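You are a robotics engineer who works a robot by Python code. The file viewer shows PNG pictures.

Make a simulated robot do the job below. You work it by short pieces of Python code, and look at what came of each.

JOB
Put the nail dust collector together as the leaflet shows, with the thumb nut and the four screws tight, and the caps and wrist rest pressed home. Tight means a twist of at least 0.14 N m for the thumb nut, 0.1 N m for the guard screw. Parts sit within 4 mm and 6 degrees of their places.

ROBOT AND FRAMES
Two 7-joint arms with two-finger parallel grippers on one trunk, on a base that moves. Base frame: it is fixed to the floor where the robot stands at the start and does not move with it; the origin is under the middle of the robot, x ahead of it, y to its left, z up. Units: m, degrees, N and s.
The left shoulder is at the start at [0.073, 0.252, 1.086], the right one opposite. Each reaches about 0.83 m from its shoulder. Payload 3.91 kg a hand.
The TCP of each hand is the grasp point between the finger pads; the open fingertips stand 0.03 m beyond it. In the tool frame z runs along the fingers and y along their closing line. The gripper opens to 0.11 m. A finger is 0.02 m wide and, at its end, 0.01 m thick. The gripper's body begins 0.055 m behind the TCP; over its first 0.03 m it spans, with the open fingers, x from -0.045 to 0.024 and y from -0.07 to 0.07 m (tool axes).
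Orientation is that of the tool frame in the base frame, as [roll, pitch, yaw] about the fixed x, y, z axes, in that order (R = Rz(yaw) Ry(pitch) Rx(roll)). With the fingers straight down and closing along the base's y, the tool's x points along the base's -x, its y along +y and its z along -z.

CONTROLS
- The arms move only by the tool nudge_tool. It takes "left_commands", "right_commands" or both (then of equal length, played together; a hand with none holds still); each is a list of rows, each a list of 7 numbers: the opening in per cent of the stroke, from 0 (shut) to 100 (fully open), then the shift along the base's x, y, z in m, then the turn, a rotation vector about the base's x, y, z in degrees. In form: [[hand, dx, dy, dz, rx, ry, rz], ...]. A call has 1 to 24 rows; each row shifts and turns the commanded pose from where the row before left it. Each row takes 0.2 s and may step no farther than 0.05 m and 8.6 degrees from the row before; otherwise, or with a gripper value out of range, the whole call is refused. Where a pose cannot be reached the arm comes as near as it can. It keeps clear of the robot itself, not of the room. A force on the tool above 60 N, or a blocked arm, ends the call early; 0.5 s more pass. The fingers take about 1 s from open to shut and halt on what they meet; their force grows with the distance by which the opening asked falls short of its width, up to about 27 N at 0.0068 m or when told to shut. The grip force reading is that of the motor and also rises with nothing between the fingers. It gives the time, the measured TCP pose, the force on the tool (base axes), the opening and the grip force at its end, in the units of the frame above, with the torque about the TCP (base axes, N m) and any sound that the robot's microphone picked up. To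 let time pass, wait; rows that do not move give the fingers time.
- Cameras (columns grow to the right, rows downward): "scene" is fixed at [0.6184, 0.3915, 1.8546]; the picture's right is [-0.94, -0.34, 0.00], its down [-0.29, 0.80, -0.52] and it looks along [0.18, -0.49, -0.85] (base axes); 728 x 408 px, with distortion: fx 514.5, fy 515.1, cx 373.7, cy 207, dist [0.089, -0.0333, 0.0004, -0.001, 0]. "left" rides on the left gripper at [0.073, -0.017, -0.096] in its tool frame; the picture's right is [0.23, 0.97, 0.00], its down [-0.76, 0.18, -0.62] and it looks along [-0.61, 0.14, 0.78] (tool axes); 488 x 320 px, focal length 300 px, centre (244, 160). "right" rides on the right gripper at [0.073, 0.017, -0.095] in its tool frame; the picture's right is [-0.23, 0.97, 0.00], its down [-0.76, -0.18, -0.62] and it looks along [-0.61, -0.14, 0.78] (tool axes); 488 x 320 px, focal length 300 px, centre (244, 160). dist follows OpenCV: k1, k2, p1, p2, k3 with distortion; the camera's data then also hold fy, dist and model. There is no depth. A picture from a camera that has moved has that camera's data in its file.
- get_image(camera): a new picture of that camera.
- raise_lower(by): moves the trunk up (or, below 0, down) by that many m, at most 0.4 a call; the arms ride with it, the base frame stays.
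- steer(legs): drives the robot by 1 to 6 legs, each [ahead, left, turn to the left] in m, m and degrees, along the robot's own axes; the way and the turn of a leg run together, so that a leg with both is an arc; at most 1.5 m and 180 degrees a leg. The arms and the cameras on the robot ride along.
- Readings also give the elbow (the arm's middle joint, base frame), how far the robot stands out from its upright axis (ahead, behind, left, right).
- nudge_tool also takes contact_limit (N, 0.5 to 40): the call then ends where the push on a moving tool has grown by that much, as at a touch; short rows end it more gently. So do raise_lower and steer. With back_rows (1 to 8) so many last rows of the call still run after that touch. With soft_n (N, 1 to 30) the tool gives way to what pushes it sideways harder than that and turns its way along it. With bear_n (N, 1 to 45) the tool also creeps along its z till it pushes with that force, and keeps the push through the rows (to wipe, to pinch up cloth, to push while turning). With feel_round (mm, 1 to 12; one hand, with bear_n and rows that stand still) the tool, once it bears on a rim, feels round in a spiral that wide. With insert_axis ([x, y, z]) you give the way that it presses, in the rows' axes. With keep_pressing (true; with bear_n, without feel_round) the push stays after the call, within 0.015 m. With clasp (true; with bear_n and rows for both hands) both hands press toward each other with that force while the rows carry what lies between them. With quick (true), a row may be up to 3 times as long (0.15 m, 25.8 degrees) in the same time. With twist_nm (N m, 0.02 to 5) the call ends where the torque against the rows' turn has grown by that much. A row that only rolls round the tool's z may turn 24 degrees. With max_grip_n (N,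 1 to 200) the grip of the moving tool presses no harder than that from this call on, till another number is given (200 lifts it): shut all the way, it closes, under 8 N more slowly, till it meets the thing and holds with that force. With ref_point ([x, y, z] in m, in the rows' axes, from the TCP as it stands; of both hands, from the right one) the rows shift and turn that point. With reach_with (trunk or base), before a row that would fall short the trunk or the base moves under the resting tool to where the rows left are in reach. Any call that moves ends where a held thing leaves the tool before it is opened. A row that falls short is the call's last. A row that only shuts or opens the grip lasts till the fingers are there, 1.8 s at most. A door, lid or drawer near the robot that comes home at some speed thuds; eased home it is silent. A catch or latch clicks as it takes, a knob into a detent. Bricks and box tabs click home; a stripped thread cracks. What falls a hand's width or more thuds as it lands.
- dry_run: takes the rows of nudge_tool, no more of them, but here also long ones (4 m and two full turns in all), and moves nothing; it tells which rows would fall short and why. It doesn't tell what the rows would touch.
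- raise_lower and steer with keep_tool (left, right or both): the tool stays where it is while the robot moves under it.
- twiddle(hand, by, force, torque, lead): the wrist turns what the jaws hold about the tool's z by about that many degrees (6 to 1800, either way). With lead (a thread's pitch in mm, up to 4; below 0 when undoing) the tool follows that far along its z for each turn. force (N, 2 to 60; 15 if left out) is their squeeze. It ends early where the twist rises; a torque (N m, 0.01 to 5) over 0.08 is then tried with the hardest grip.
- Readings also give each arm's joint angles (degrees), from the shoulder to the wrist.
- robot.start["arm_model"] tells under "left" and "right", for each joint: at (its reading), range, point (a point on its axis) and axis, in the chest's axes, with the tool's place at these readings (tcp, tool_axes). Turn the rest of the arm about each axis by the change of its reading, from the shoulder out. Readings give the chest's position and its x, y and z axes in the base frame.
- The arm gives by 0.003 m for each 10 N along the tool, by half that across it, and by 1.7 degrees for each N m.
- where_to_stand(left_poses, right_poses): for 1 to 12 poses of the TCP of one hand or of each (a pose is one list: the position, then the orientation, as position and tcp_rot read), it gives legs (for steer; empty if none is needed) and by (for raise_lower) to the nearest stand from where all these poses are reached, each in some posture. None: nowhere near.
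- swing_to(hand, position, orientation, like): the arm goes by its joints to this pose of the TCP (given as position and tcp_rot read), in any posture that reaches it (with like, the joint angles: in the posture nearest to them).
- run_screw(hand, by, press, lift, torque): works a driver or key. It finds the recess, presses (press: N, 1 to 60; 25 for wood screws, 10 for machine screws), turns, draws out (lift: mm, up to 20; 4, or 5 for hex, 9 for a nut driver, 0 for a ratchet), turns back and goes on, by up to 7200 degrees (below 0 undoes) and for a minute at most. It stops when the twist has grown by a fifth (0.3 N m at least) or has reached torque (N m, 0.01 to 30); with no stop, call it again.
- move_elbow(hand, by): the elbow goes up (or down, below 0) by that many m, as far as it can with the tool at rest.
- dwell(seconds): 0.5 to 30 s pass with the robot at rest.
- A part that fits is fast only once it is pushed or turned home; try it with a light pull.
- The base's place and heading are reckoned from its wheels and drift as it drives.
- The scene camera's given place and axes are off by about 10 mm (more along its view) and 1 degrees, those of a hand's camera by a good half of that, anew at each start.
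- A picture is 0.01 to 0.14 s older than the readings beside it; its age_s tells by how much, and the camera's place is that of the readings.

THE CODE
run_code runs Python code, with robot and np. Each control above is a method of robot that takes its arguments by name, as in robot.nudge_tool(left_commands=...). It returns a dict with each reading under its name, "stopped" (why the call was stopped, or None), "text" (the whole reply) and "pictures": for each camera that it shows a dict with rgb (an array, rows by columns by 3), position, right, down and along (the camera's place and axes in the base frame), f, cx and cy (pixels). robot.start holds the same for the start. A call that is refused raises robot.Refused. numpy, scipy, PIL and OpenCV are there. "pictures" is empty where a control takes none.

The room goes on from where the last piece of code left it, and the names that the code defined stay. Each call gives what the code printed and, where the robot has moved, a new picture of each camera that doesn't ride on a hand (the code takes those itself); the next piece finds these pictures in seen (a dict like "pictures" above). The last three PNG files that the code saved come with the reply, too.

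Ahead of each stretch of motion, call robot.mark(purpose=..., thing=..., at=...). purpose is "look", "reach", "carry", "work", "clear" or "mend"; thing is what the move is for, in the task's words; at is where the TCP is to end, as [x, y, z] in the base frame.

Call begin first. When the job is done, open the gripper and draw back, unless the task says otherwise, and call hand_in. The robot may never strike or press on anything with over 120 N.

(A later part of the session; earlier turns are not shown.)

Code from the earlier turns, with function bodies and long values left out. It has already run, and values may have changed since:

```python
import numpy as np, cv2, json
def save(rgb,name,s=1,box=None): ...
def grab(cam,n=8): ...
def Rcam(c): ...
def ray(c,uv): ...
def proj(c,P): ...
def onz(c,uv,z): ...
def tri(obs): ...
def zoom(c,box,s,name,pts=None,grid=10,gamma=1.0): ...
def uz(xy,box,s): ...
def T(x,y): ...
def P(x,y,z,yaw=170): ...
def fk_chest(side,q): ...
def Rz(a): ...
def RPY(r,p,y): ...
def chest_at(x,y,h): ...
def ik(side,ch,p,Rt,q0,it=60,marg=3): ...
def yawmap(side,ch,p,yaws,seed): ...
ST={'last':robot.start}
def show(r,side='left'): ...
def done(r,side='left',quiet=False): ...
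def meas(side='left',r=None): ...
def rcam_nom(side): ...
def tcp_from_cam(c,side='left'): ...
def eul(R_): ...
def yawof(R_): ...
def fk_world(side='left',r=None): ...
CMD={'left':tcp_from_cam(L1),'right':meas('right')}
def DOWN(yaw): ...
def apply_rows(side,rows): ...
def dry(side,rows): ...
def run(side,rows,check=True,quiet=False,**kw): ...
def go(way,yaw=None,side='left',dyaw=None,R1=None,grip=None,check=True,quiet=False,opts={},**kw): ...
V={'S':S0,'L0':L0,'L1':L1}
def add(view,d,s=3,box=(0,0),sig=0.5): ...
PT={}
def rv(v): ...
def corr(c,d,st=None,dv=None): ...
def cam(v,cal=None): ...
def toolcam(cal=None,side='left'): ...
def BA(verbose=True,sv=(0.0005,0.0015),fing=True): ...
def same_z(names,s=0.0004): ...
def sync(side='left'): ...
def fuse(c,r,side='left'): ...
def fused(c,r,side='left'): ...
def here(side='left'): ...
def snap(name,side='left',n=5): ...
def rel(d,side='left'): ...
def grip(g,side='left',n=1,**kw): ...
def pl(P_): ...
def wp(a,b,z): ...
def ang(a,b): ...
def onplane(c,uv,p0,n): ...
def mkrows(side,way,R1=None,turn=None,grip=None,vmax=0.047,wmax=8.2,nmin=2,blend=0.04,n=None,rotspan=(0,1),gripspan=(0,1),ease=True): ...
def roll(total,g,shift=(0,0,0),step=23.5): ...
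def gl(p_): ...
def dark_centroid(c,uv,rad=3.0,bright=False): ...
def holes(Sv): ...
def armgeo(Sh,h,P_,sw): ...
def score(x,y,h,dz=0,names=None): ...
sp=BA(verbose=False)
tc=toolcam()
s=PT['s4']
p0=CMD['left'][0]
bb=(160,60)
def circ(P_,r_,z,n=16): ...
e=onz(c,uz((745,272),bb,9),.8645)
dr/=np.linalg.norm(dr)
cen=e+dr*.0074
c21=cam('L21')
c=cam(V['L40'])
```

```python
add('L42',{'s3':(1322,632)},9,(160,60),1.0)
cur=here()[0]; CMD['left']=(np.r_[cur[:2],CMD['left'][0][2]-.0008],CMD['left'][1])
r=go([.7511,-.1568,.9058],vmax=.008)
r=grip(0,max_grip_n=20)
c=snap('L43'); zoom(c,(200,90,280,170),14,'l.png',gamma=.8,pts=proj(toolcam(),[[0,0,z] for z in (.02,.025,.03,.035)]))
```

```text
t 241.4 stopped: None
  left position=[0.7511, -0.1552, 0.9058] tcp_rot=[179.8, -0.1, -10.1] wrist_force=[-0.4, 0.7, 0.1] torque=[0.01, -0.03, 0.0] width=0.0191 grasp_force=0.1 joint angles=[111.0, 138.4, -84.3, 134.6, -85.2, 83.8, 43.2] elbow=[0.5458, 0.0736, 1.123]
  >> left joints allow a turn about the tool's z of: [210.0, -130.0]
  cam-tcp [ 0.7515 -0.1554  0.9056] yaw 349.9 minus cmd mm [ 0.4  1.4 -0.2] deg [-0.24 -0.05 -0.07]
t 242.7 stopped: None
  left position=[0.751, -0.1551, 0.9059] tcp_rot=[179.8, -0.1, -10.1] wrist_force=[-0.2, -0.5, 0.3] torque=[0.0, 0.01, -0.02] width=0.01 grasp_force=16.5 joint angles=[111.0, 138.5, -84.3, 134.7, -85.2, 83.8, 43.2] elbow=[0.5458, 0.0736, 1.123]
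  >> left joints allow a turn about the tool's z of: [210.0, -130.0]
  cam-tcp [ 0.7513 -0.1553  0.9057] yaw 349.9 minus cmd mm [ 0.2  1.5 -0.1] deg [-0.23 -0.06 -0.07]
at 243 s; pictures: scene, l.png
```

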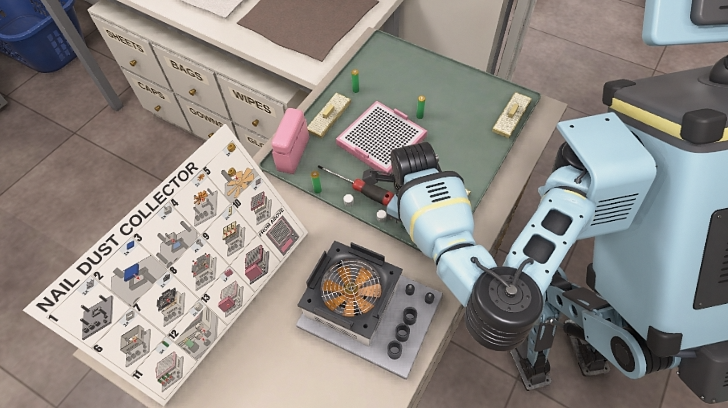

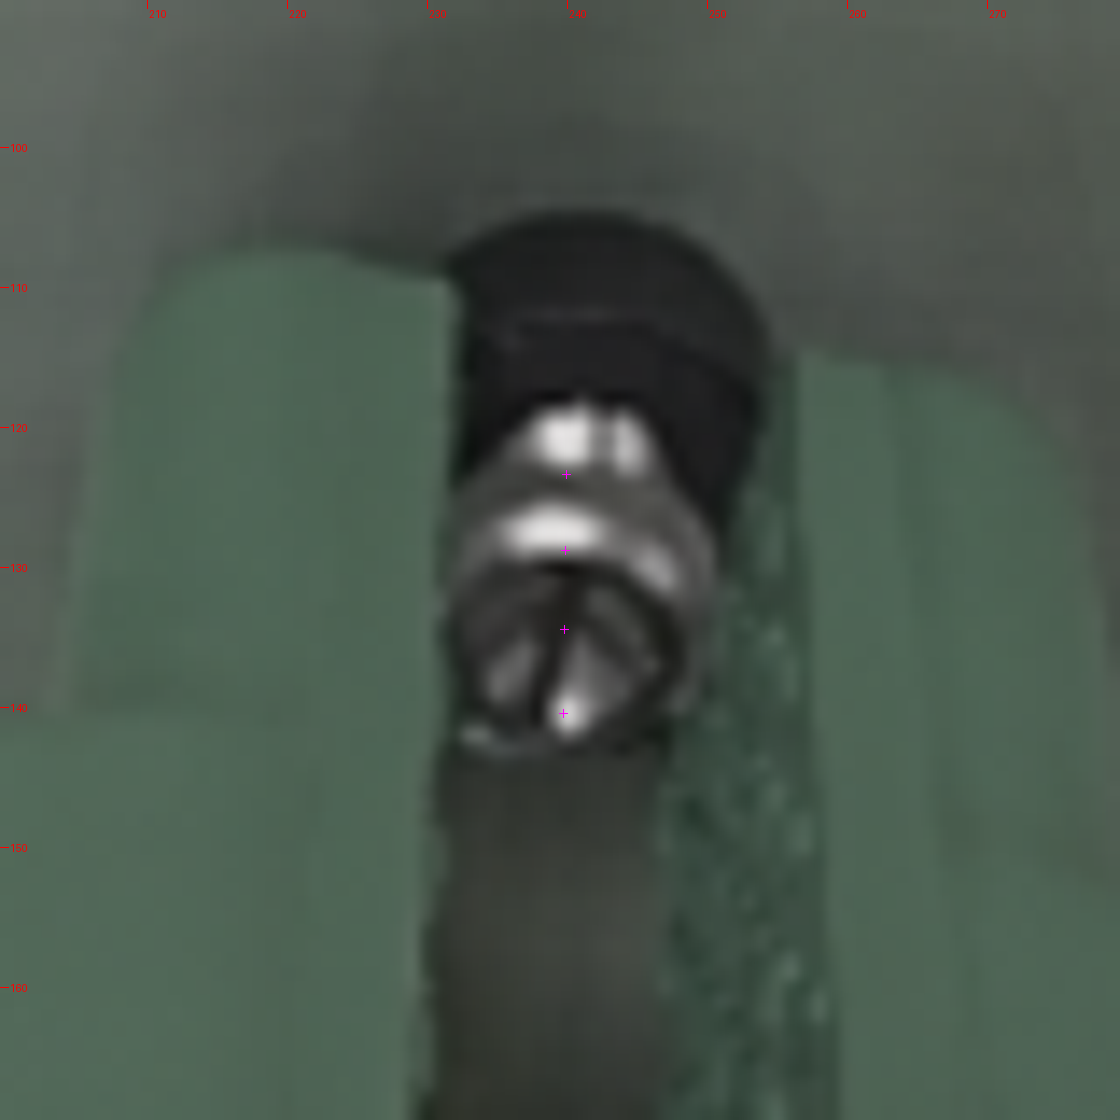

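```python
HO={k:wp(a*.0575-.0003,b*.0575,.9423) for k,(a,b) in {'FR':(1,-1),'FL':(1,1),'NR':(-1,-1),'NL':(-1,1)}.items()}
h=HO['FR']; p0=CMD['left'][0]
robot.mark(purpose='carry',thing='guard screw',at=[float(h[0]),float(h[1]),0.977])
r=go([[p0[0],p0[1],1.015],[h[0],h[1],1.02],[h[0],h[1],.993]],dyaw=115,rotspan=(.12,.92),blend=.025,vmax=.03)
c=snap('L44'); zoom(c,(200,80,280,160),14,'l.png',gamma=.7,pts=proj(c,circ(h,.0035,h[2],8)))
```

```text
t 247.5 stopped: None
  left position=[0.8526, -0.015, 0.9922] tcp_rot=[179.9, 0.1, 104.7] wrist_force=[-0.7, 0.1, -0.6] torque=[0.06, 0.01, -0.01] width=0.01 grasp_force=16.6 joint angles=[96.0, 139.0, -73.1, 98.1, -71.5, 87.2, 123.3] elbow=[0.5487, 0.0534, 1.1874]
  >> left joints allow a turn about the tool's z of: [290.0, -50.0]
  cam-tcp [ 0.8524 -0.0147  0.9928] yaw 104.8 minus cmd mm [ 0.3  0.2 -0.2] deg [-0.02 -0.09 -0.2 ]
at 248 s; pictures: scene, l.png
```

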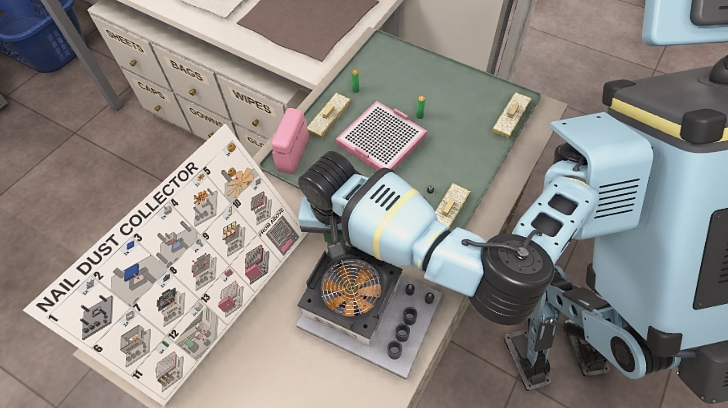

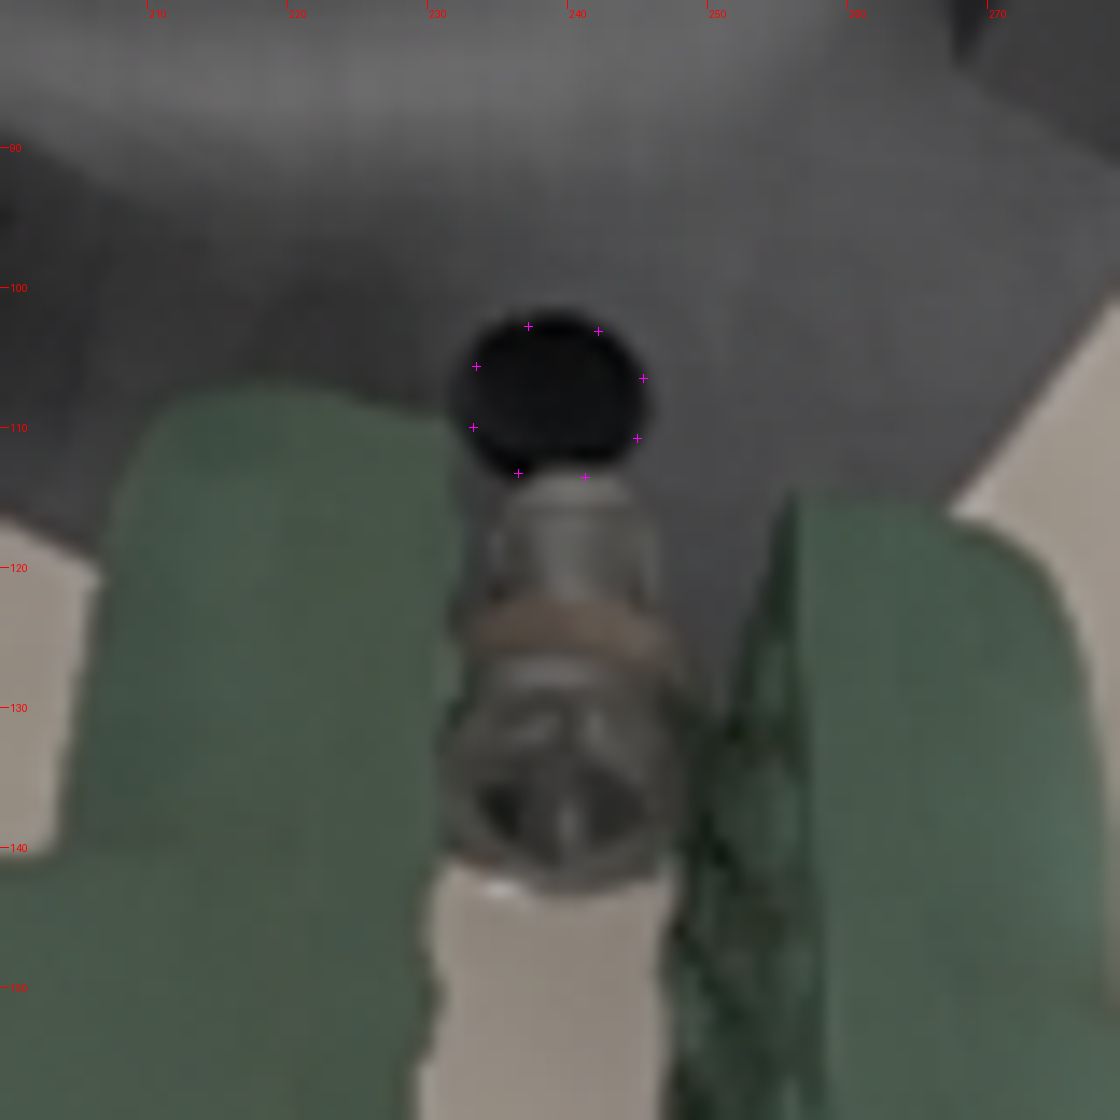

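```python
tc=toolcam()
def screw_off(near_bot,far_top,box,s,ztop=.0245):
    a=onz(tc,uz(near_bot,box,s),ztop+.0038); b_=onz(tc,uz(far_top,box,s),ztop+.0006); return (a+b_)/2,np.linalg.norm((a-b_)[:2])
so,dd=screw_off((568,598),(565,897),(200,80),14); print(so,dd)
print('tip',onplane(tc,uz((570,468),(200,80),14),[so[0]+.0022,0,0],np.array([1.,0,0])))
hp=onz(c,uz((549,396),(200,80),14),.9423); tp=c['tcp'][0]+c['tcp'][1]@np.r_[so[:2],.041]; print(hp,tp,hp-tp)
d=(hp-tp)[:2]
rows=[[0,d[0],d[1],-.002,0,0,0]]+[[0,0,0,-.003,0,0,0]]*2+[[0,0,0,-.002,0,0,0]]*7
rows=[[float(x) for x in w] for w in rows]
r=run('left',rows,contact_limit=2.5)
c=snap('L45'); zoom(c,(200,80,280,160),14,'l.png',gamma=.7,pts=proj(c,circ(hp,.0035,h[2],8)))
```

```text
[-0.0003  0.0001  0.0267] 0.010273075881384411
tip [ 0.0019 -0.0003  0.0422]
[ 0.8516 -0.0148  0.9423] [ 0.8526 -0.0149  0.9518] [-0.001   0.0002 -0.0095]
t 249.8 stopped: stopped in row 9 (left hand): the force on the tool changed by as much as was asked; the commanded pose now lies on the row's line, as far along as the tool got
  left position=[0.8516, -0.0147, 0.9754] tcp_rot=[179.9, 0.1, 104.7] wrist_force=[0.3, 1.5, 0.1] torque=[-0.01, 0.01, 0.0] width=0.01 grasp_force=16.5 joint angles=[97.7, 138.7, -75.7, 99.2, -73.1, 85.6, 123.8] elbow=[0.5516, 0.056, 1.1785]
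  >> left joints allow a turn about the tool's z of: [290.0, -50.0] | stopped in row 9 (left hand): the force on the tool changed by as much as was asked; the commanded pose now lies on the row's line, as far along as the tool got
  cam-tcp [ 0.852  -0.0151  0.9758] yaw 104.8 minus cmd mm [ 1.  -0.4  4.8] deg [-0.03 -0.09 -0.23]
at 250 s; pictures: scene, l.png
```

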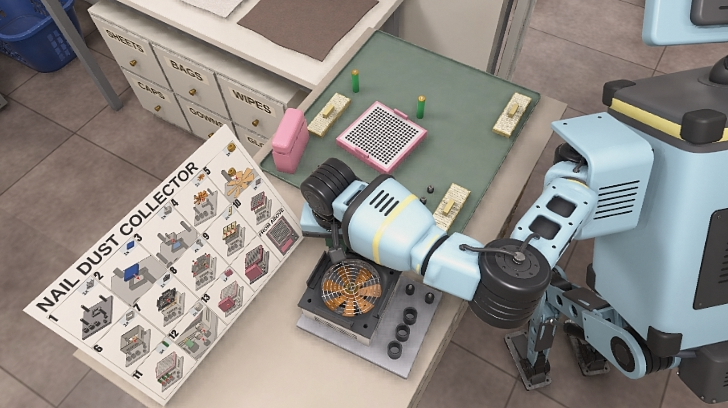

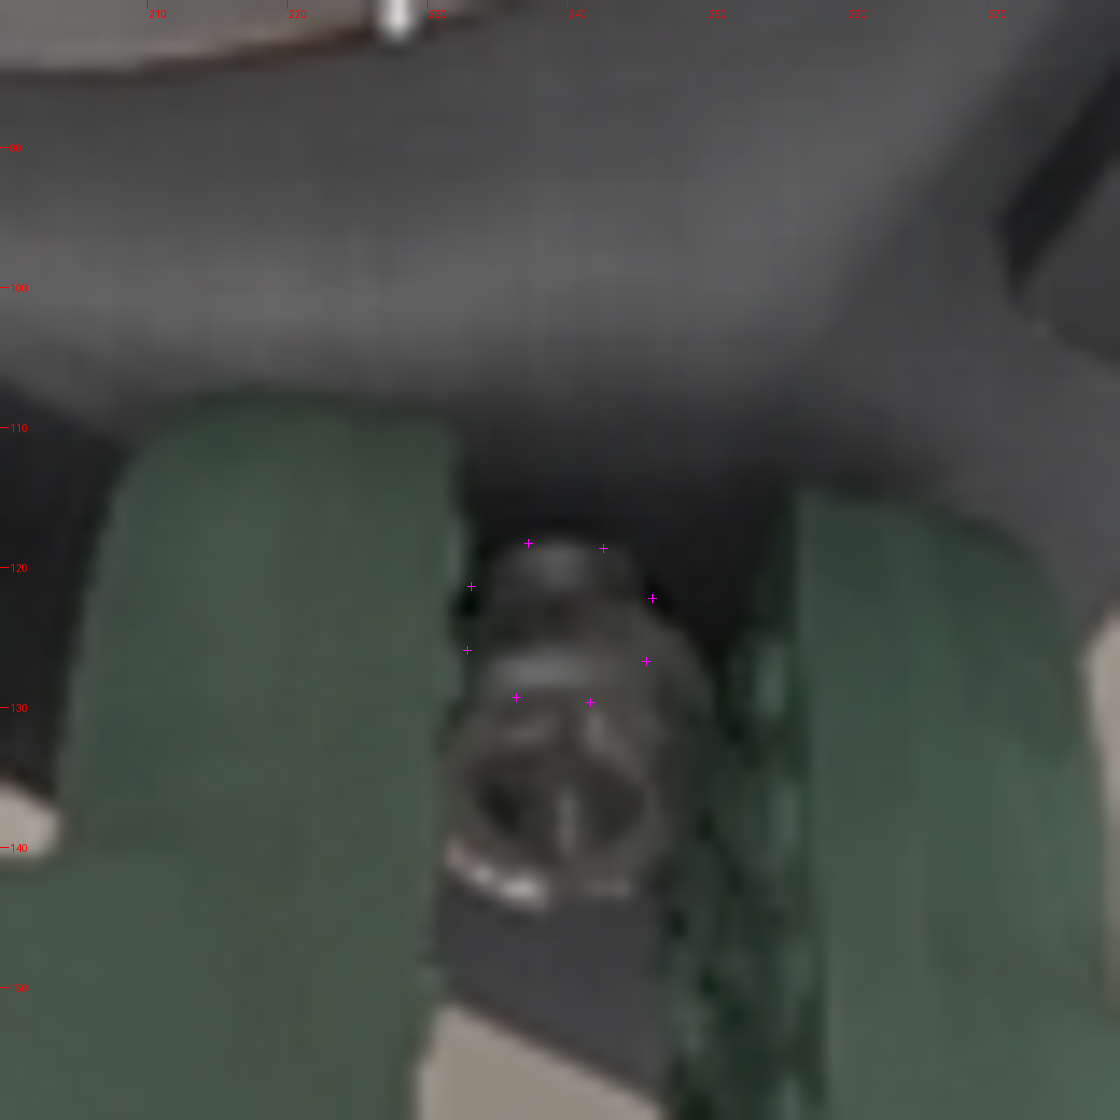

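```python
robot.mark(purpose='work',thing='guard screw',at=[float(h[0]),float(h[1]),0.9725])
r=run('left',roll(-285,0),bear_n=2.5,twist_nm=0.07)
c=snap('L46'); zoom(c,(200,80,280,160),14,'l.png',gamma=.7,pts=proj(c,circ(hp,.0035,h[2],8)))
```

```text
t 253.7 stopped: None
  left position=[0.8519, -0.015, 0.9761] tcp_rot=[-180.0, 0.2, 179.6] wrist_force=[1.6, -2.5, 2.5] torque=[-0.03, -0.03, 0.04] width=0.01 grasp_force=16.9 joint angles=[108.5, 136.8, -75.6, 99.4, -80.1, 93.9, -159.3] elbow=[0.5534, 0.0678, 1.1359]
  >> left joints allow a turn about the tool's z of: [10.0, -360.0]
  cam-tcp [ 0.8521 -0.0145  0.9753] yaw 179.6 minus cmd mm [ 0.1  0.7 -0.5] deg [-0.13 -0.16 -0.13]
at 254 s; pictures: scene, l.png
```

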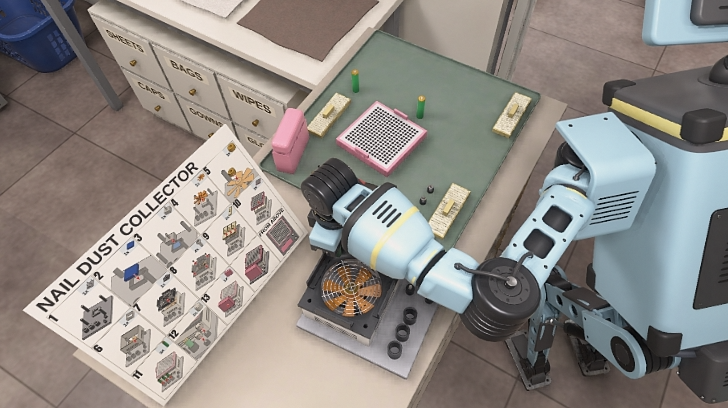

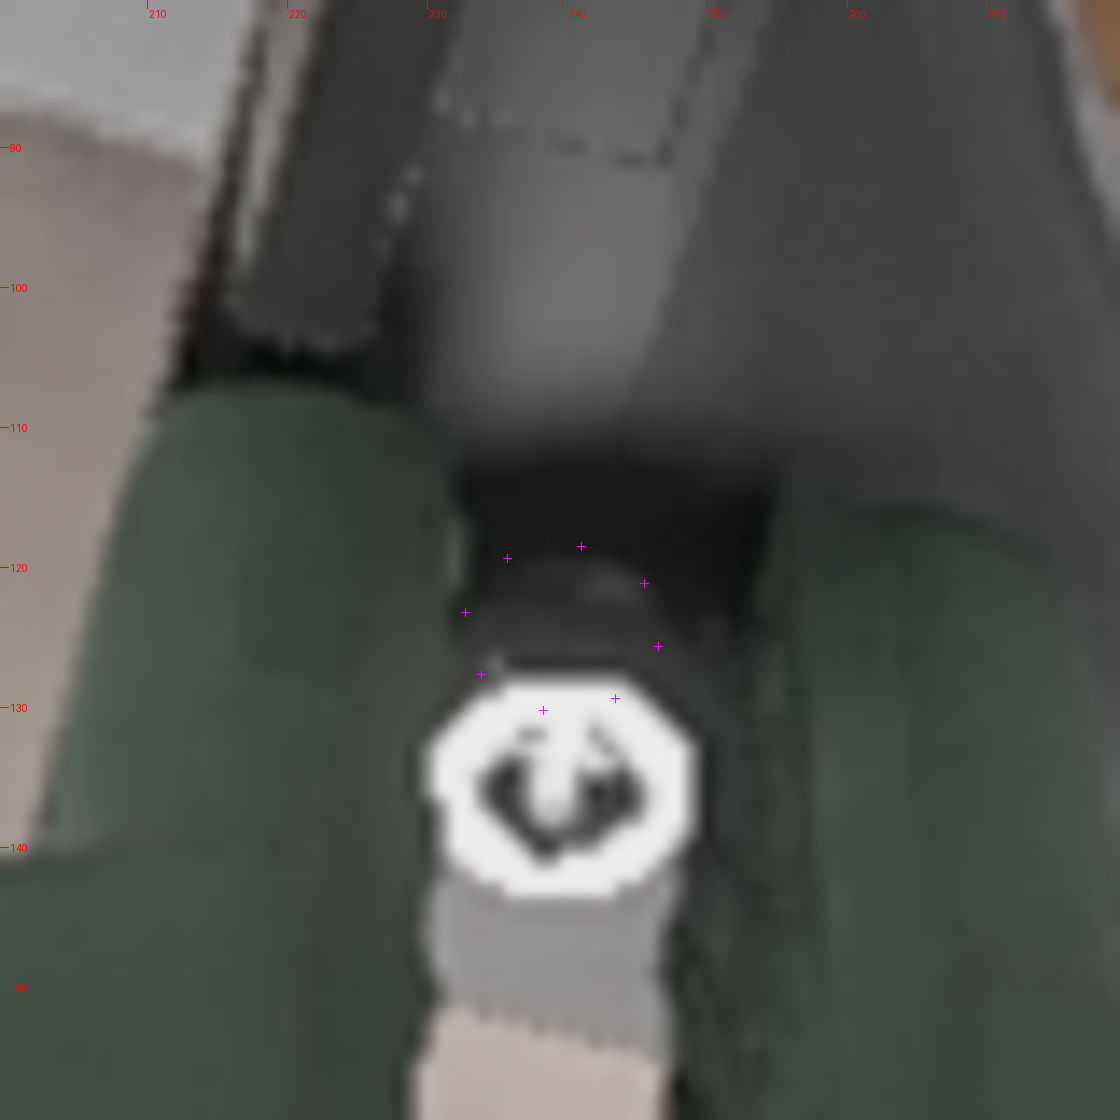

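```python
def stroke(back=315,dz=0.,dxy=(0,0),gn=16,tw=0.06,bear=2,fwd=None,step=23.5):
    rows=[[15.,0,0,0,0,0,0]]+roll(back,15.)
    n=len(rows)-1
    for w in rows[1:]: w[1]=float(dxy[0]/n);w[2]=float(dxy[1]/n);w[3]=float(dz/n)
    rows+=[[0,0,0,0,0,0,0]]
    r=run('left',rows,max_grip_n=gn,quiet=True); a=here(); f0=r['left_wrist_force']; w0=r['left_width']
    kw=dict(twist_nm=tw)
    if bear: kw['bear_n']=bear
    r=run('left',roll(-(fwd or back),0,step=step),quiet=True,**kw); b_=here()
    print('start',a[0],'F',f0,'w',w0,'| end',b_[0],'yaw %.0f'%yawof(b_[1]),'F',r['left_wrist_force'],'T',r['left_torque'],'w',r['left_width'],'q7',r['left_joint angles'][6],'t',r['time_s'],r['stopped'],[l for l in r['text'].split('\n') if 'sound' in l or 'heard' in l])
    return r
r=stroke(dz=.0018,dxy=(.0002,-.0003))
c=snap('L47'); zoom(c,(200,80,280,160),10,'l1.png',gamma=.5,pts=proj(c,circ(hp,.0035,h[2],8)))
r=stroke()
c=snap('L48'); zoom(c,(200,80,280,160),10,'l2.png',gamma=.5,pts=proj(c,circ(hp,.0035,h[2],8)))
```

```text
start [ 0.8512 -0.0138  0.9757] F [0.0, -0.5, 0.7] w 0.0101 | end [ 0.8513 -0.0146  0.9748] yaw 179 F [-1.0, -1.8, 2.2] T [-0.06, 0.04, -0.02] w 0.01 q7 -160.7 t 262.6 None []
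start [ 0.851  -0.0143  0.9743] F [-1.7, -1.2, -0.3] w 0.0101 | end [ 0.8512 -0.0148  0.9737] yaw 180 F [-1.4, -3.9, 1.3] T [-0.06, 0.03, -0.02] w 0.0099 q7 -161.2 t 271.2 None []
at 271 s; pictures: scene, l1.png, l2.png
```

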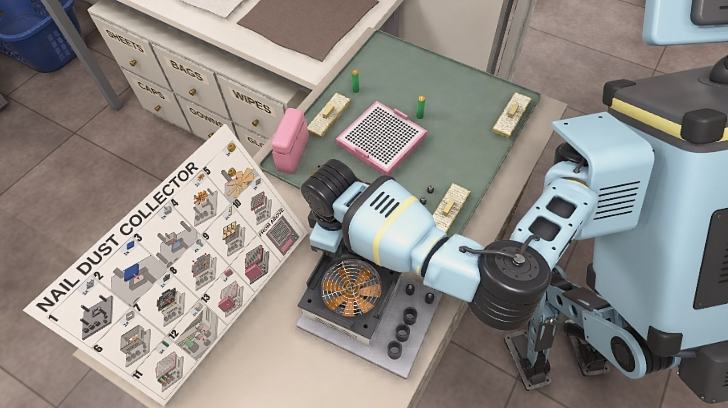

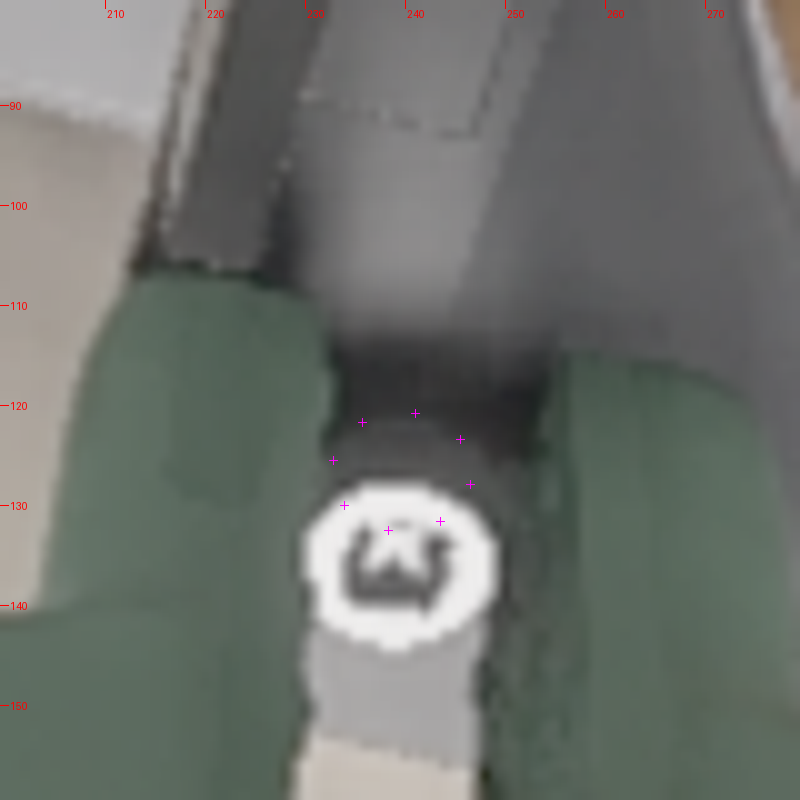

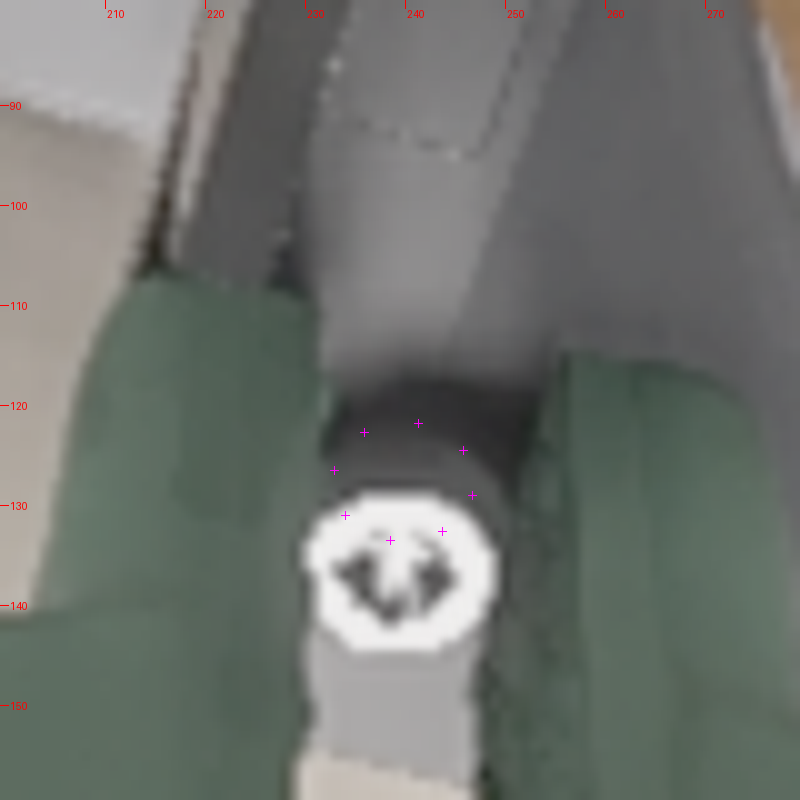

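```python
def stroke(back=315,dz=0.,dxy=(0,0),gn=16,tw=0.06,lead=.001,fwd=None,step=23.5):
    rows=[[15.,0,0,0,0,0,0]]+roll(back,15.)
    n=len(rows)-1
    for w in rows[1:]: w[1]=float(dxy[0]/n);w[2]=float(dxy[1]/n);w[3]=float(dz/n)
    rows+=[[0,0,0,0,0,0,0]]
    r=run('left',rows,max_grip_n=gn,quiet=True); a=here(); f0=r['left_wrist_force']; w0=r['left_width']
    rows=roll(-(fwd or back),0,step=step)
    for w in rows: w[3]=float(w[6]/360*lead)
    r=run('left',rows,quiet=True,twist_nm=tw); b_=here()
    print('start',a[0],'F',f0,'w',w0,'| end',b_[0],'yaw %.0f'%yawof(b_[1]),'F',r['left_wrist_force'],'T',r['left_torque'],'w',r['left_width'],'q7',r['left_joint angles'][6],'t',r['time_s'],r['stopped'],[l for l in r['text'].split('\n') if 'sound' in l or 'heard' in l])
    return r
r=stroke(dz=.0034,dxy=(-.0003,-.0007))
c=snap('L49'); zoom(c,(200,80,280,160),10,'l1.png',gamma=.5,pts=proj(c,circ(hp,.0035,h[2],8)))
```

```text
start [ 0.8519 -0.0144  0.9749] F [-2.3, -0.8, 0.5] w 0.01 | end [ 0.8514 -0.0145  0.9743] yaw 180 F [-1.0, -3.6, 0.7] T [-0.07, 0.06, -0.01] w 0.01 q7 -160.7 t 278.9 None []
at 279 s; pictures: scene, l1.png
```

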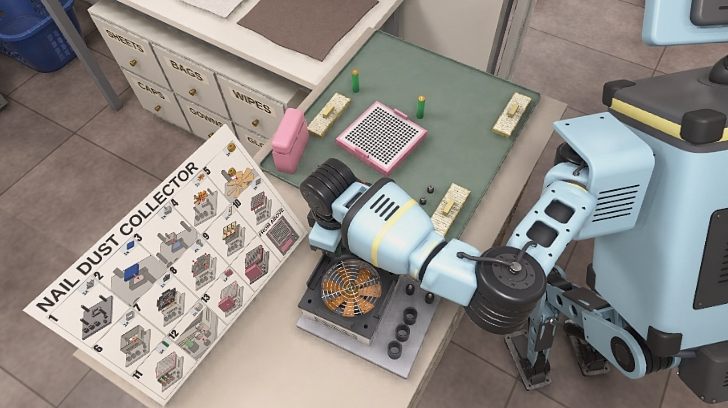

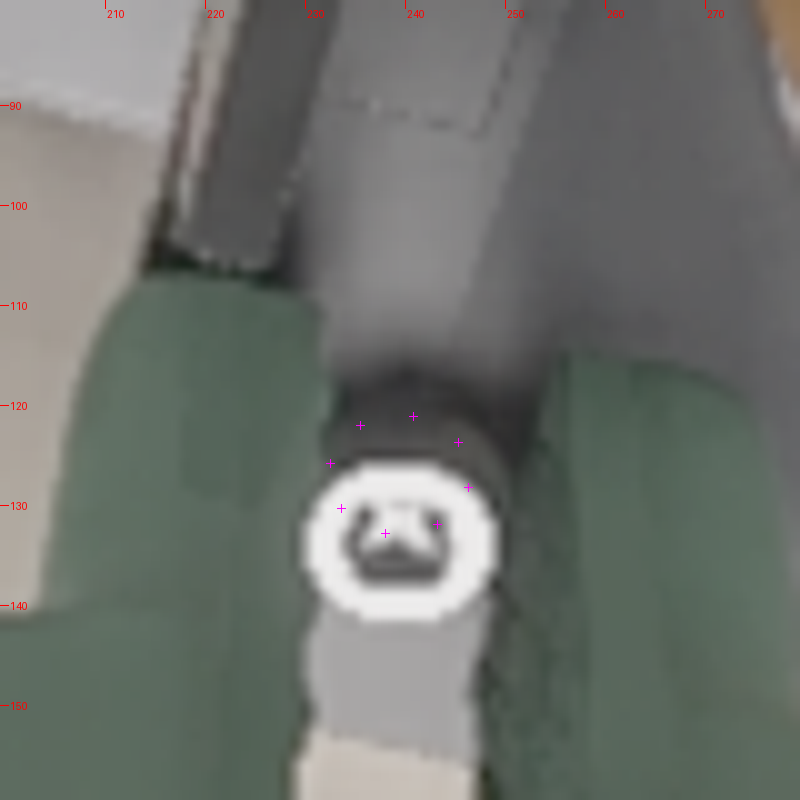

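```python
def platecheck(ref='S4',boxes={'so3':(386,338,404,361),'cNL':(398,368,414,384),'cFL':(292,318,306,332)}):
    Sv=grab('scene',6); out={}
    for k,b in boxes.items():
        A=V[ref]['rgb'].mean(2).astype(np.float32); B=Sv['rgb'].mean(2).astype(np.float32)
        Tm=A[b[1]:b[3],b[0]:b[2]]; W_=np.float32([[1,0,b[0]],[0,1,b[1]]])
        try:
            cc,W_=cv2.findTransformECC(Tm,B,W_,cv2.MOTION_TRANSLATION,(3,60,1e-5),None,1); out[k]=np.round([W_[0,2]-b[0],W_[1,2]-b[1],cc],2).tolist()
        except Exception as e: out[k]=None
    return out
print(platecheck())
for i in range(4):
    r=stroke(dz=.0005)
    c=snap('L5%d'%i); zoom(c,(200,80,280,160),8,'l%d.png'%i,gamma=.5,pts=proj(c,circ(hp,.0035,h[2],8)))
    if r['stopped']: break
print(platecheck())
```

```text
{'so3': [-0.14, -0.13, 0.98], 'cNL': [0.01, 0.07, 0.99], 'cFL': [0.03, 0.01, 0.96]}
start [ 0.8509 -0.0142  0.9733] F [0.2, -0.5, 0.5] w 0.0099 | end [ 0.8516 -0.0154  0.9731] yaw 179 F [-1.5, -2.0, 2.0] T [-0.09, 0.01, 0.02] w 0.0099 q7 -160.9 t 287.3 None []
start [ 0.8506 -0.0143  0.9727] F [-1.9, -1.3, 3.0] w 0.01 | end [ 0.8514 -0.0151  0.9728] yaw 210 F [0.5, 1.0, -0.3] T [0.0, 0.02, -0.06] w 0.01 q7 -130.2 t 295.7 stopped in row 14 (left hand): the torque grew by the amount asked; the commanded pose is now the measured one []
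{'so3': [-0.14, -0.2, 0.98], 'cNL': [0.02, -0.02, 1.0], 'cFL': [0.14, -0.09, 0.94]}
at 296 s; pictures: scene, l0.png, l1.png
```

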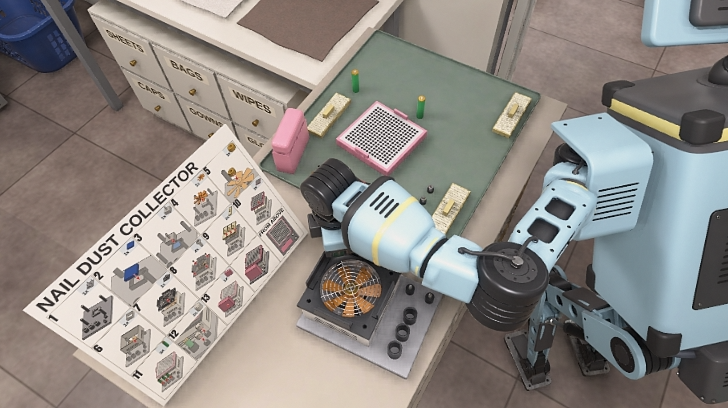

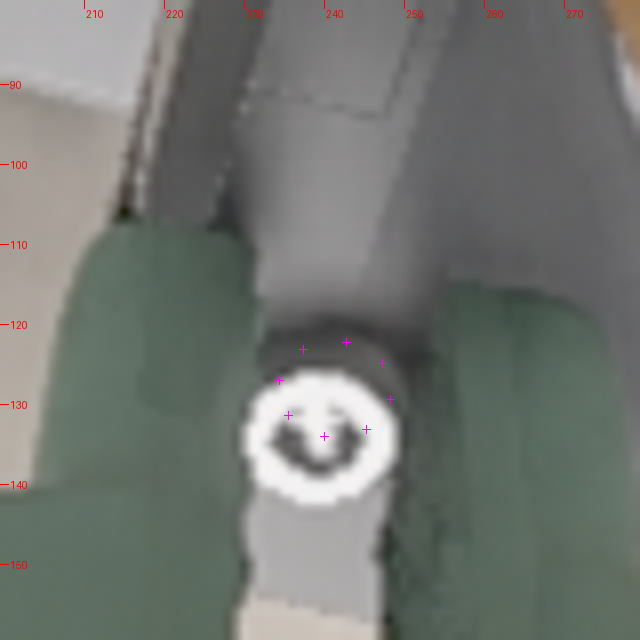

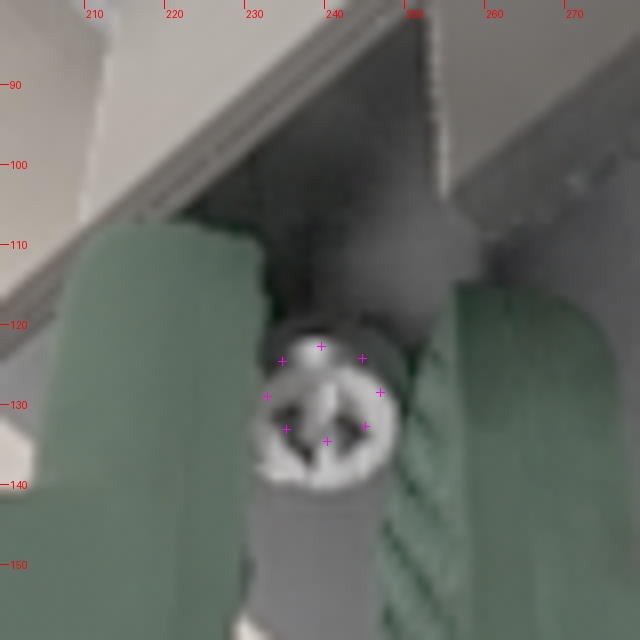

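```python
rows=[[15.,0,0,0,0,0,0]]+roll(70,15.)
for w in rows[1:]: w[3]=.0017/(len(rows)-1)
r=run('left',rows+[[0,0,0,0,0,0,0]]*3,max_grip_n=200)
c=snap('L54'); zoom(c,(200,80,280,160),8,'l0.png',gamma=.5,pts=proj(c,circ(hp,.0035,h[2],8)))
r=run('left',[[0,0,0,0,0,0,-3.]]*24,twist_nm=0.14)
c=snap('L55'); zoom(c,(200,80,280,160),8,'l1.png',gamma=.5,pts=proj(c,circ(hp,.0035,h[2],8)))
```

```text
t 298.3 stopped: None
  left position=[0.852, -0.016, 0.9741] tcp_rot=[179.6, 0.2, -79.9] wrist_force=[0.5, 0.8, -1.1] torque=[0.01, 0.09, 0.05] width=0.0092 grasp_force=27.3 joint angles=[89.9, 139.8, -76.4, 99.0, -67.9, 79.8, -62.8] elbow=[0.5532, 0.0499, 1.2107]
  >> left joints allow a turn about the tool's z of: [110.0, -270.0]
  cam-tcp [ 0.8519 -0.0157  0.9742] yaw 280.2 minus cmd mm [ 0.5 -0.6 -0.3] deg [ 0.17  0.29 -0.11]
t 305.5 stopped: None
  left position=[0.8522, -0.0156, 0.974] tcp_rot=[180.0, 0.0, -151.9] wrist_force=[1.2, 0.6, 2.1] torque=[0.04, -0.01, 0.02] width=0.0092 grasp_force=26.7 joint angles=[98.7, 138.3, -76.1, 99.1, -74.0, 86.2, -132.6] elbow=[0.5531, 0.0563, 1.1743]
  >> left joints allow a turn about the tool's z of: [40.0, -340.0]
  cam-tcp [ 0.8523 -0.015   0.9734] yaw 208.2 minus cmd mm [ 0.9  0.1 -1.1] deg [-0.13 -0.07 -0.14]
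at 305 s; pictures: scene, l0.png, l1.png
```

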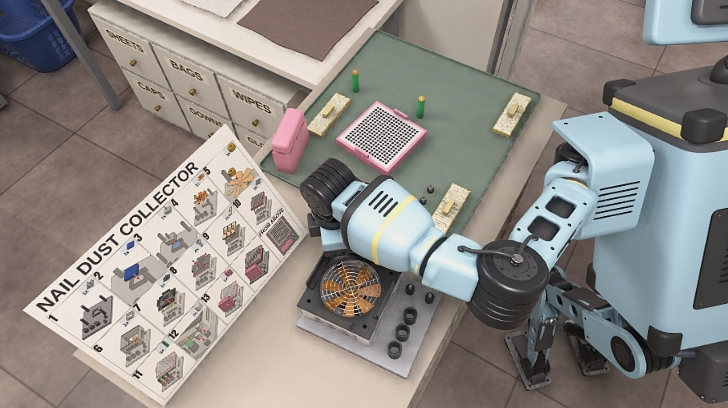

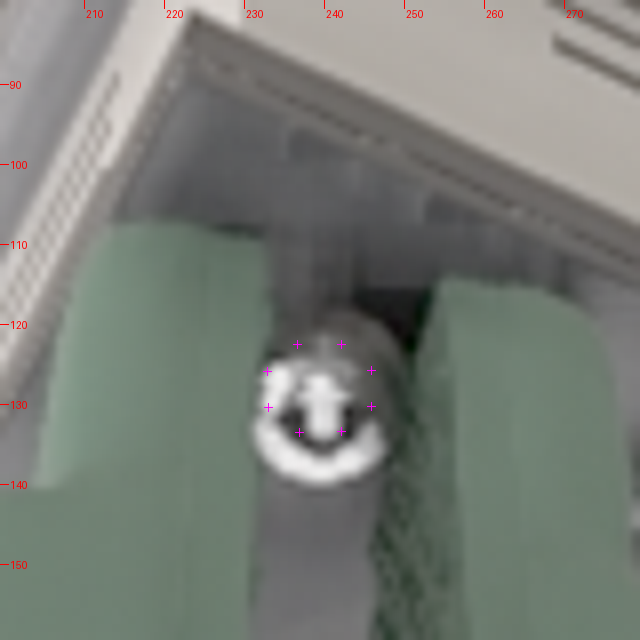

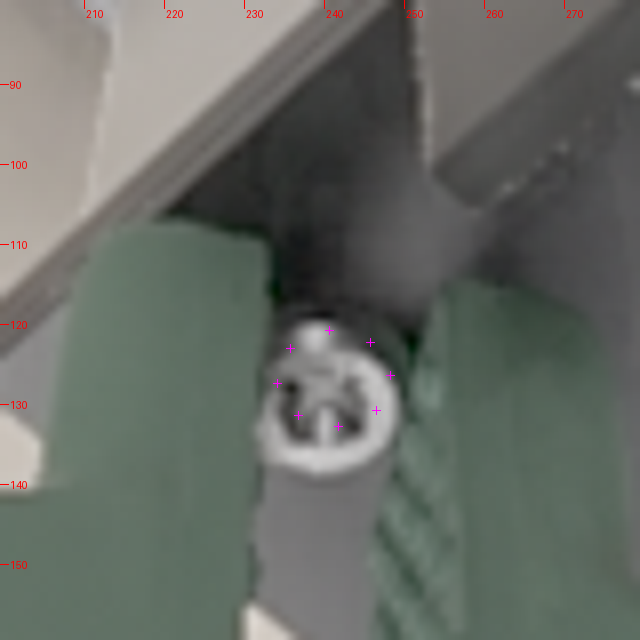

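```python
r=stroke(back=270,dz=.0004,gn=200,tw=0.11,lead=0,step=12)
c=snap('L56'); zoom(c,(200,80,280,160),8,'l1.png',gamma=.5,pts=proj(c,circ(hp,.0035,h[2],8)))
```

```text
start [ 0.852  -0.0155  0.9738] F [0.5, 0.5, 0.4] w 0.0092 | end [ 0.8525 -0.0156  0.9737] yaw 109 F [-1.7, -0.5, -0.6] T [-0.03, -0.01, 0.01] w 0.0091 q7 103.6 t 310.2 stopped in row 3 (left hand): the torque grew by the amount asked; the commanded pose is now the measured one []
at 310 s; pictures: scene, l1.png
```

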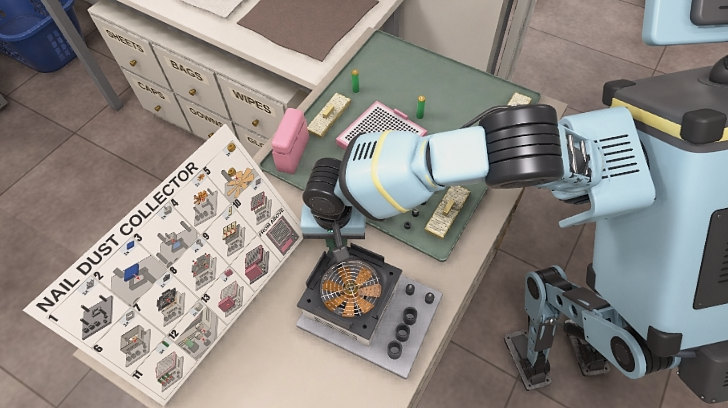

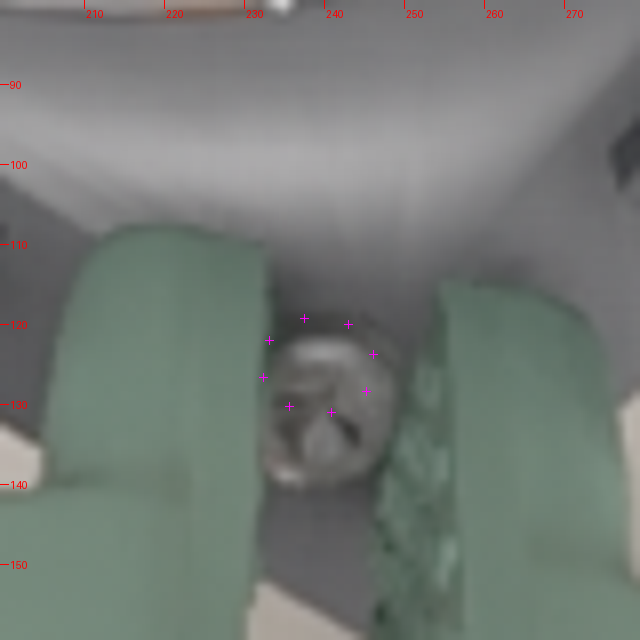

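```python
show(ST['last'])
r=run('left',[[0,0,0,0,0,0,-1.5]]*24,twist_nm=0.15)
c=snap('L57'); zoom(c,(200,80,280,160),8,'l1.png',gamma=.5,pts=proj(c,circ(hp,.0035,h[2],8)))
print(platecheck())
```

```text
t 310.2 stopped: stopped in row 3 (left hand): the torque grew by the amount asked; the commanded pose is now the measured one
  left position=[0.8518, -0.0157, 0.9739] tcp_rot=[-179.8, -0.1, 109.4] wrist_force=[-1.7, -0.5, -0.6] torque=[-0.03, -0.01, 0.01] width=0.0091 grasp_force=27.0 joint angles=[52.4, 145.7, -82.3, 99.1, -32.2, 54.3, 103.6] elbow=[0.5899, -0.0562, 1.3239]
  >> left joints allow a turn about the tool's z of: [300.0, -80.0] | stopped in row 3 (left hand): the torque grew by the amount asked; the commanded pose is now the measured one
t 316.8 stopped: None
  left position=[0.8519, -0.0156, 0.9739] tcp_rot=[-179.8, -0.1, 73.7] wrist_force=[-1.4, 1.8, -0.3] torque=[0.1, 0.06, 0.0] width=0.0091 grasp_force=26.7 joint angles=[61.1, 144.7, -80.5, 99.1, -42.5, 59.0, 75.5] elbow=[0.579, -0.0273, 1.3045]
  >> left joints allow a turn about the tool's z of: [260.0, -120.0]
  cam-tcp [ 0.8524 -0.0156  0.9742] yaw 73.7 minus cmd mm [-0.1 -0.   0.5] deg [0.   0.   0.31]
{'so3': [-0.15, -0.21, 0.98], 'cNL': [-0.02, -0.05, 1.0], 'cFL': [0.24, -0.21, 0.93]}
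at 317 s; pictures: scene, l1.png
```

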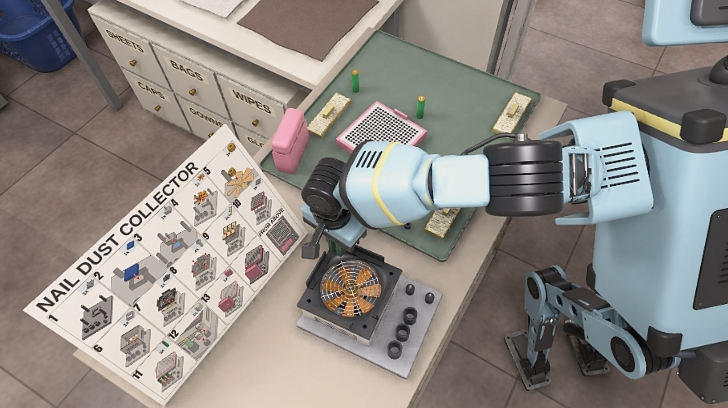

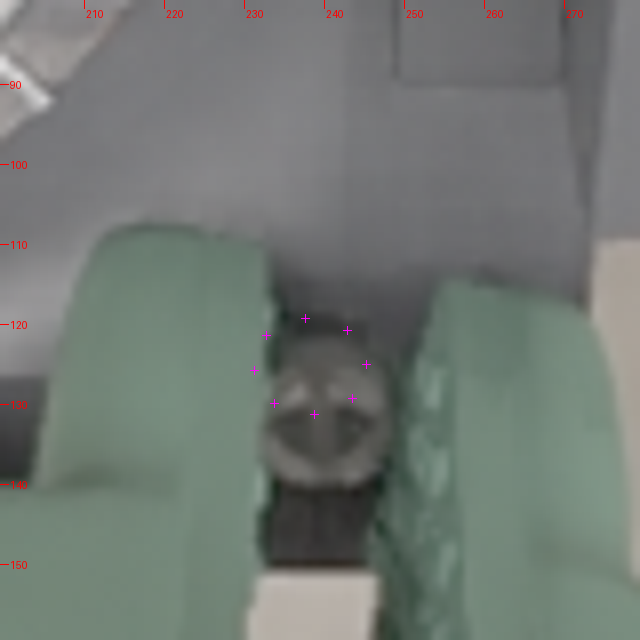

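```python
CMD['left']=here()
def longrows(side,seq):
    p_,R_=CMD[side]; y=yawof(R_); rows=[]
    for q_,dy in seq:
        rows.append([15.]+[float(x) for x in np.array(q_)-p_]+[0,0,float(dy)]); p_=np.array(q_)
    return rows
p0=CMD['left'][0]
def up(p_,z): return [p_[0],p_[1],z]
for s_,h_ in (('s3','NL'),('s3','NR'),('s3','FL')):
    seq=[(up(p0,1.015),0),(up(PT[s_],1.0),-83),(up(PT[s_],.906),0),(up(PT[s_],1.015),0),(up(HO[h_],1.015),110),(up(HO[h_],.975),0),(up(HO[h_],.975),-280),(up(HO[h_],1.015),0),(up(PT['s2'],1.0),170),(up(PT['s2'],.906),0)]
    try: print(s_,h_,robot.dry_run(left_commands=longrows('left',seq))['text'][:300])
    except Exception as e: print(e)
```

```text
s3 NL left hand would fall short: row 5, 6, 7, 8, 9 (row 5: joint 2, 6 at its end (1 is at the shoulder); short by 0.136 m and 49.0 degrees; another posture of the arm reaches the last pose; with reach_with the robot looks for a place from which the rows are in reach)
s3 NR left hand would fall short: row 5, 6, 7, 8, 9 (row 5: joint 2, 6 at its end (1 is at the shoulder); short by 0.038 m and 22.0 degrees; another posture of the arm reaches the last pose; with reach_with the robot looks for a place from which the rows are in reach)
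s3 FL left hand would fall short: row 7, 8 (row 7: joint 7 at its end (1 is at the shoulder); short by 0.0 m and 7.0 degrees; another posture of the arm reaches the last pose; with reach_with the robot looks for a place from which the rows are in reach)
at 317 s; pictures: scene
```

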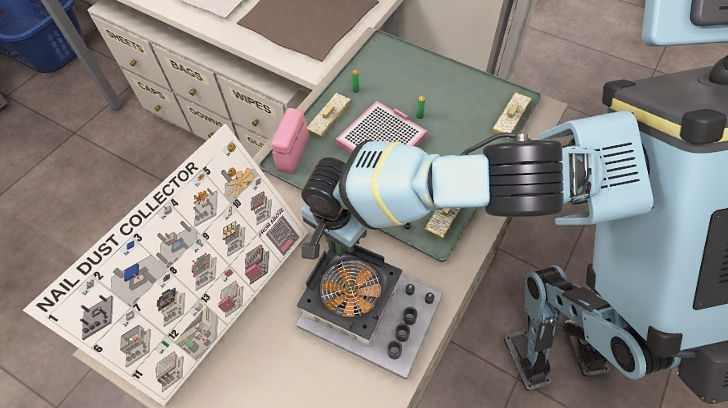

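```python
robot.mark(purpose='clear',thing='guard screw',at=[0.852,-0.015,1.01])
r=grip(15,quiet=True)
def pick_screw(k,yaw,dyaw,pre=[]):
    s=PT[k]; p0=CMD['left'][0]
    robot.mark(purpose='reach',thing='guard screw',at=[float(s[0]),float(s[1]),0.906])
    r=go([up(p0,1.015)]+pre+[up(s,1.005),up(s,.93)],dyaw=dyaw,grip=17,blend=.025,gripspan=(.2,.3),rotspan=(.08,.9),vmax=.04)
    e=here()[0]-CMD['left'][0]
    r=go(up(s-.6*e,.9060-.3*e[2]),R1=DOWN(yaw),vmax=.008)
    r=grip(0,max_grip_n=20)
    return r
r=pick_screw('s3',350,350-(yawof(CMD['left'][1])+360))
c=snap('L58'); zoom(c,(200,90,280,170),10,'l.png',gamma=.8,pts=proj(toolcam(),[[0,0,z] for z in (.02,.025,.03,.035)]))
V['S11']=grab('scene',8); zoom(V['S11'],(280,215,420,360),7,'s.png',gamma=.7)
```

```text
t 321.1 stopped: None
  left position=[0.744, -0.1914, 0.9288] tcp_rot=[-179.7, 0.1, -10.5] wrist_force=[0.2, -0.3, 1.0] torque=[0.01, 0.03, -0.01] width=0.0189 grasp_force=0.2 joint angles=[100.8, 135.0, -73.6, 137.4, -79.1, 81.1, 50.0] elbow=[0.5668, 0.0561, 1.1642]
  >> left joints allow a turn about the tool's z of: [220.0, -120.0]
  cam-tcp [ 0.7446 -0.1923  0.9284] yaw 349.5 minus cmd mm [ 0.1 -0.3 -1.6] deg [ 0.17  0.17 -0.47]
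t 322.7 stopped: None
  left position=[0.7452, -0.1925, 0.9066] tcp_rot=[179.9, 0.0, -10.4] wrist_force=[-0.5, -0.1, 0.1] torque=[0.07, 0.0, 0.02] width=0.0189 grasp_force=0.0 joint angles=[101.3, 134.4, -78.6, 137.9, -82.8, 77.7, 50.5] elbow=[0.5699, 0.0565, 1.1564]
  >> left joints allow a turn about the tool's z of: [220.0, -120.0]
  cam-tcp [ 0.7442 -0.1931  0.9064] yaw 349.6 minus cmd mm [-0.2 -1.3 -0.1] deg [-0.1   0.01 -0.45]
t 323.8 stopped: None
  left position=[0.7452, -0.1927, 0.9066] tcp_rot=[179.9, 0.0, -10.4] wrist_force=[-2.1, -0.2, 0.4] torque=[0.01, 0.01, 0.0] width=0.0102 grasp_force=15.9 joint angles=[101.3, 134.4, -78.6, 137.9, -82.8, 77.8, 50.5] elbow=[0.5699, 0.0565, 1.1564]
  >> left joints allow a turn about the tool's z of: [220.0, -120.0]
  cam-tcp [ 0.7442 -0.1931  0.9064] yaw 349.5 minus cmd mm [-0.2 -1.4 -0.1] deg [-0.08  0.01 -0.46]
at 324 s; pictures: scene, l.png, s.png
```

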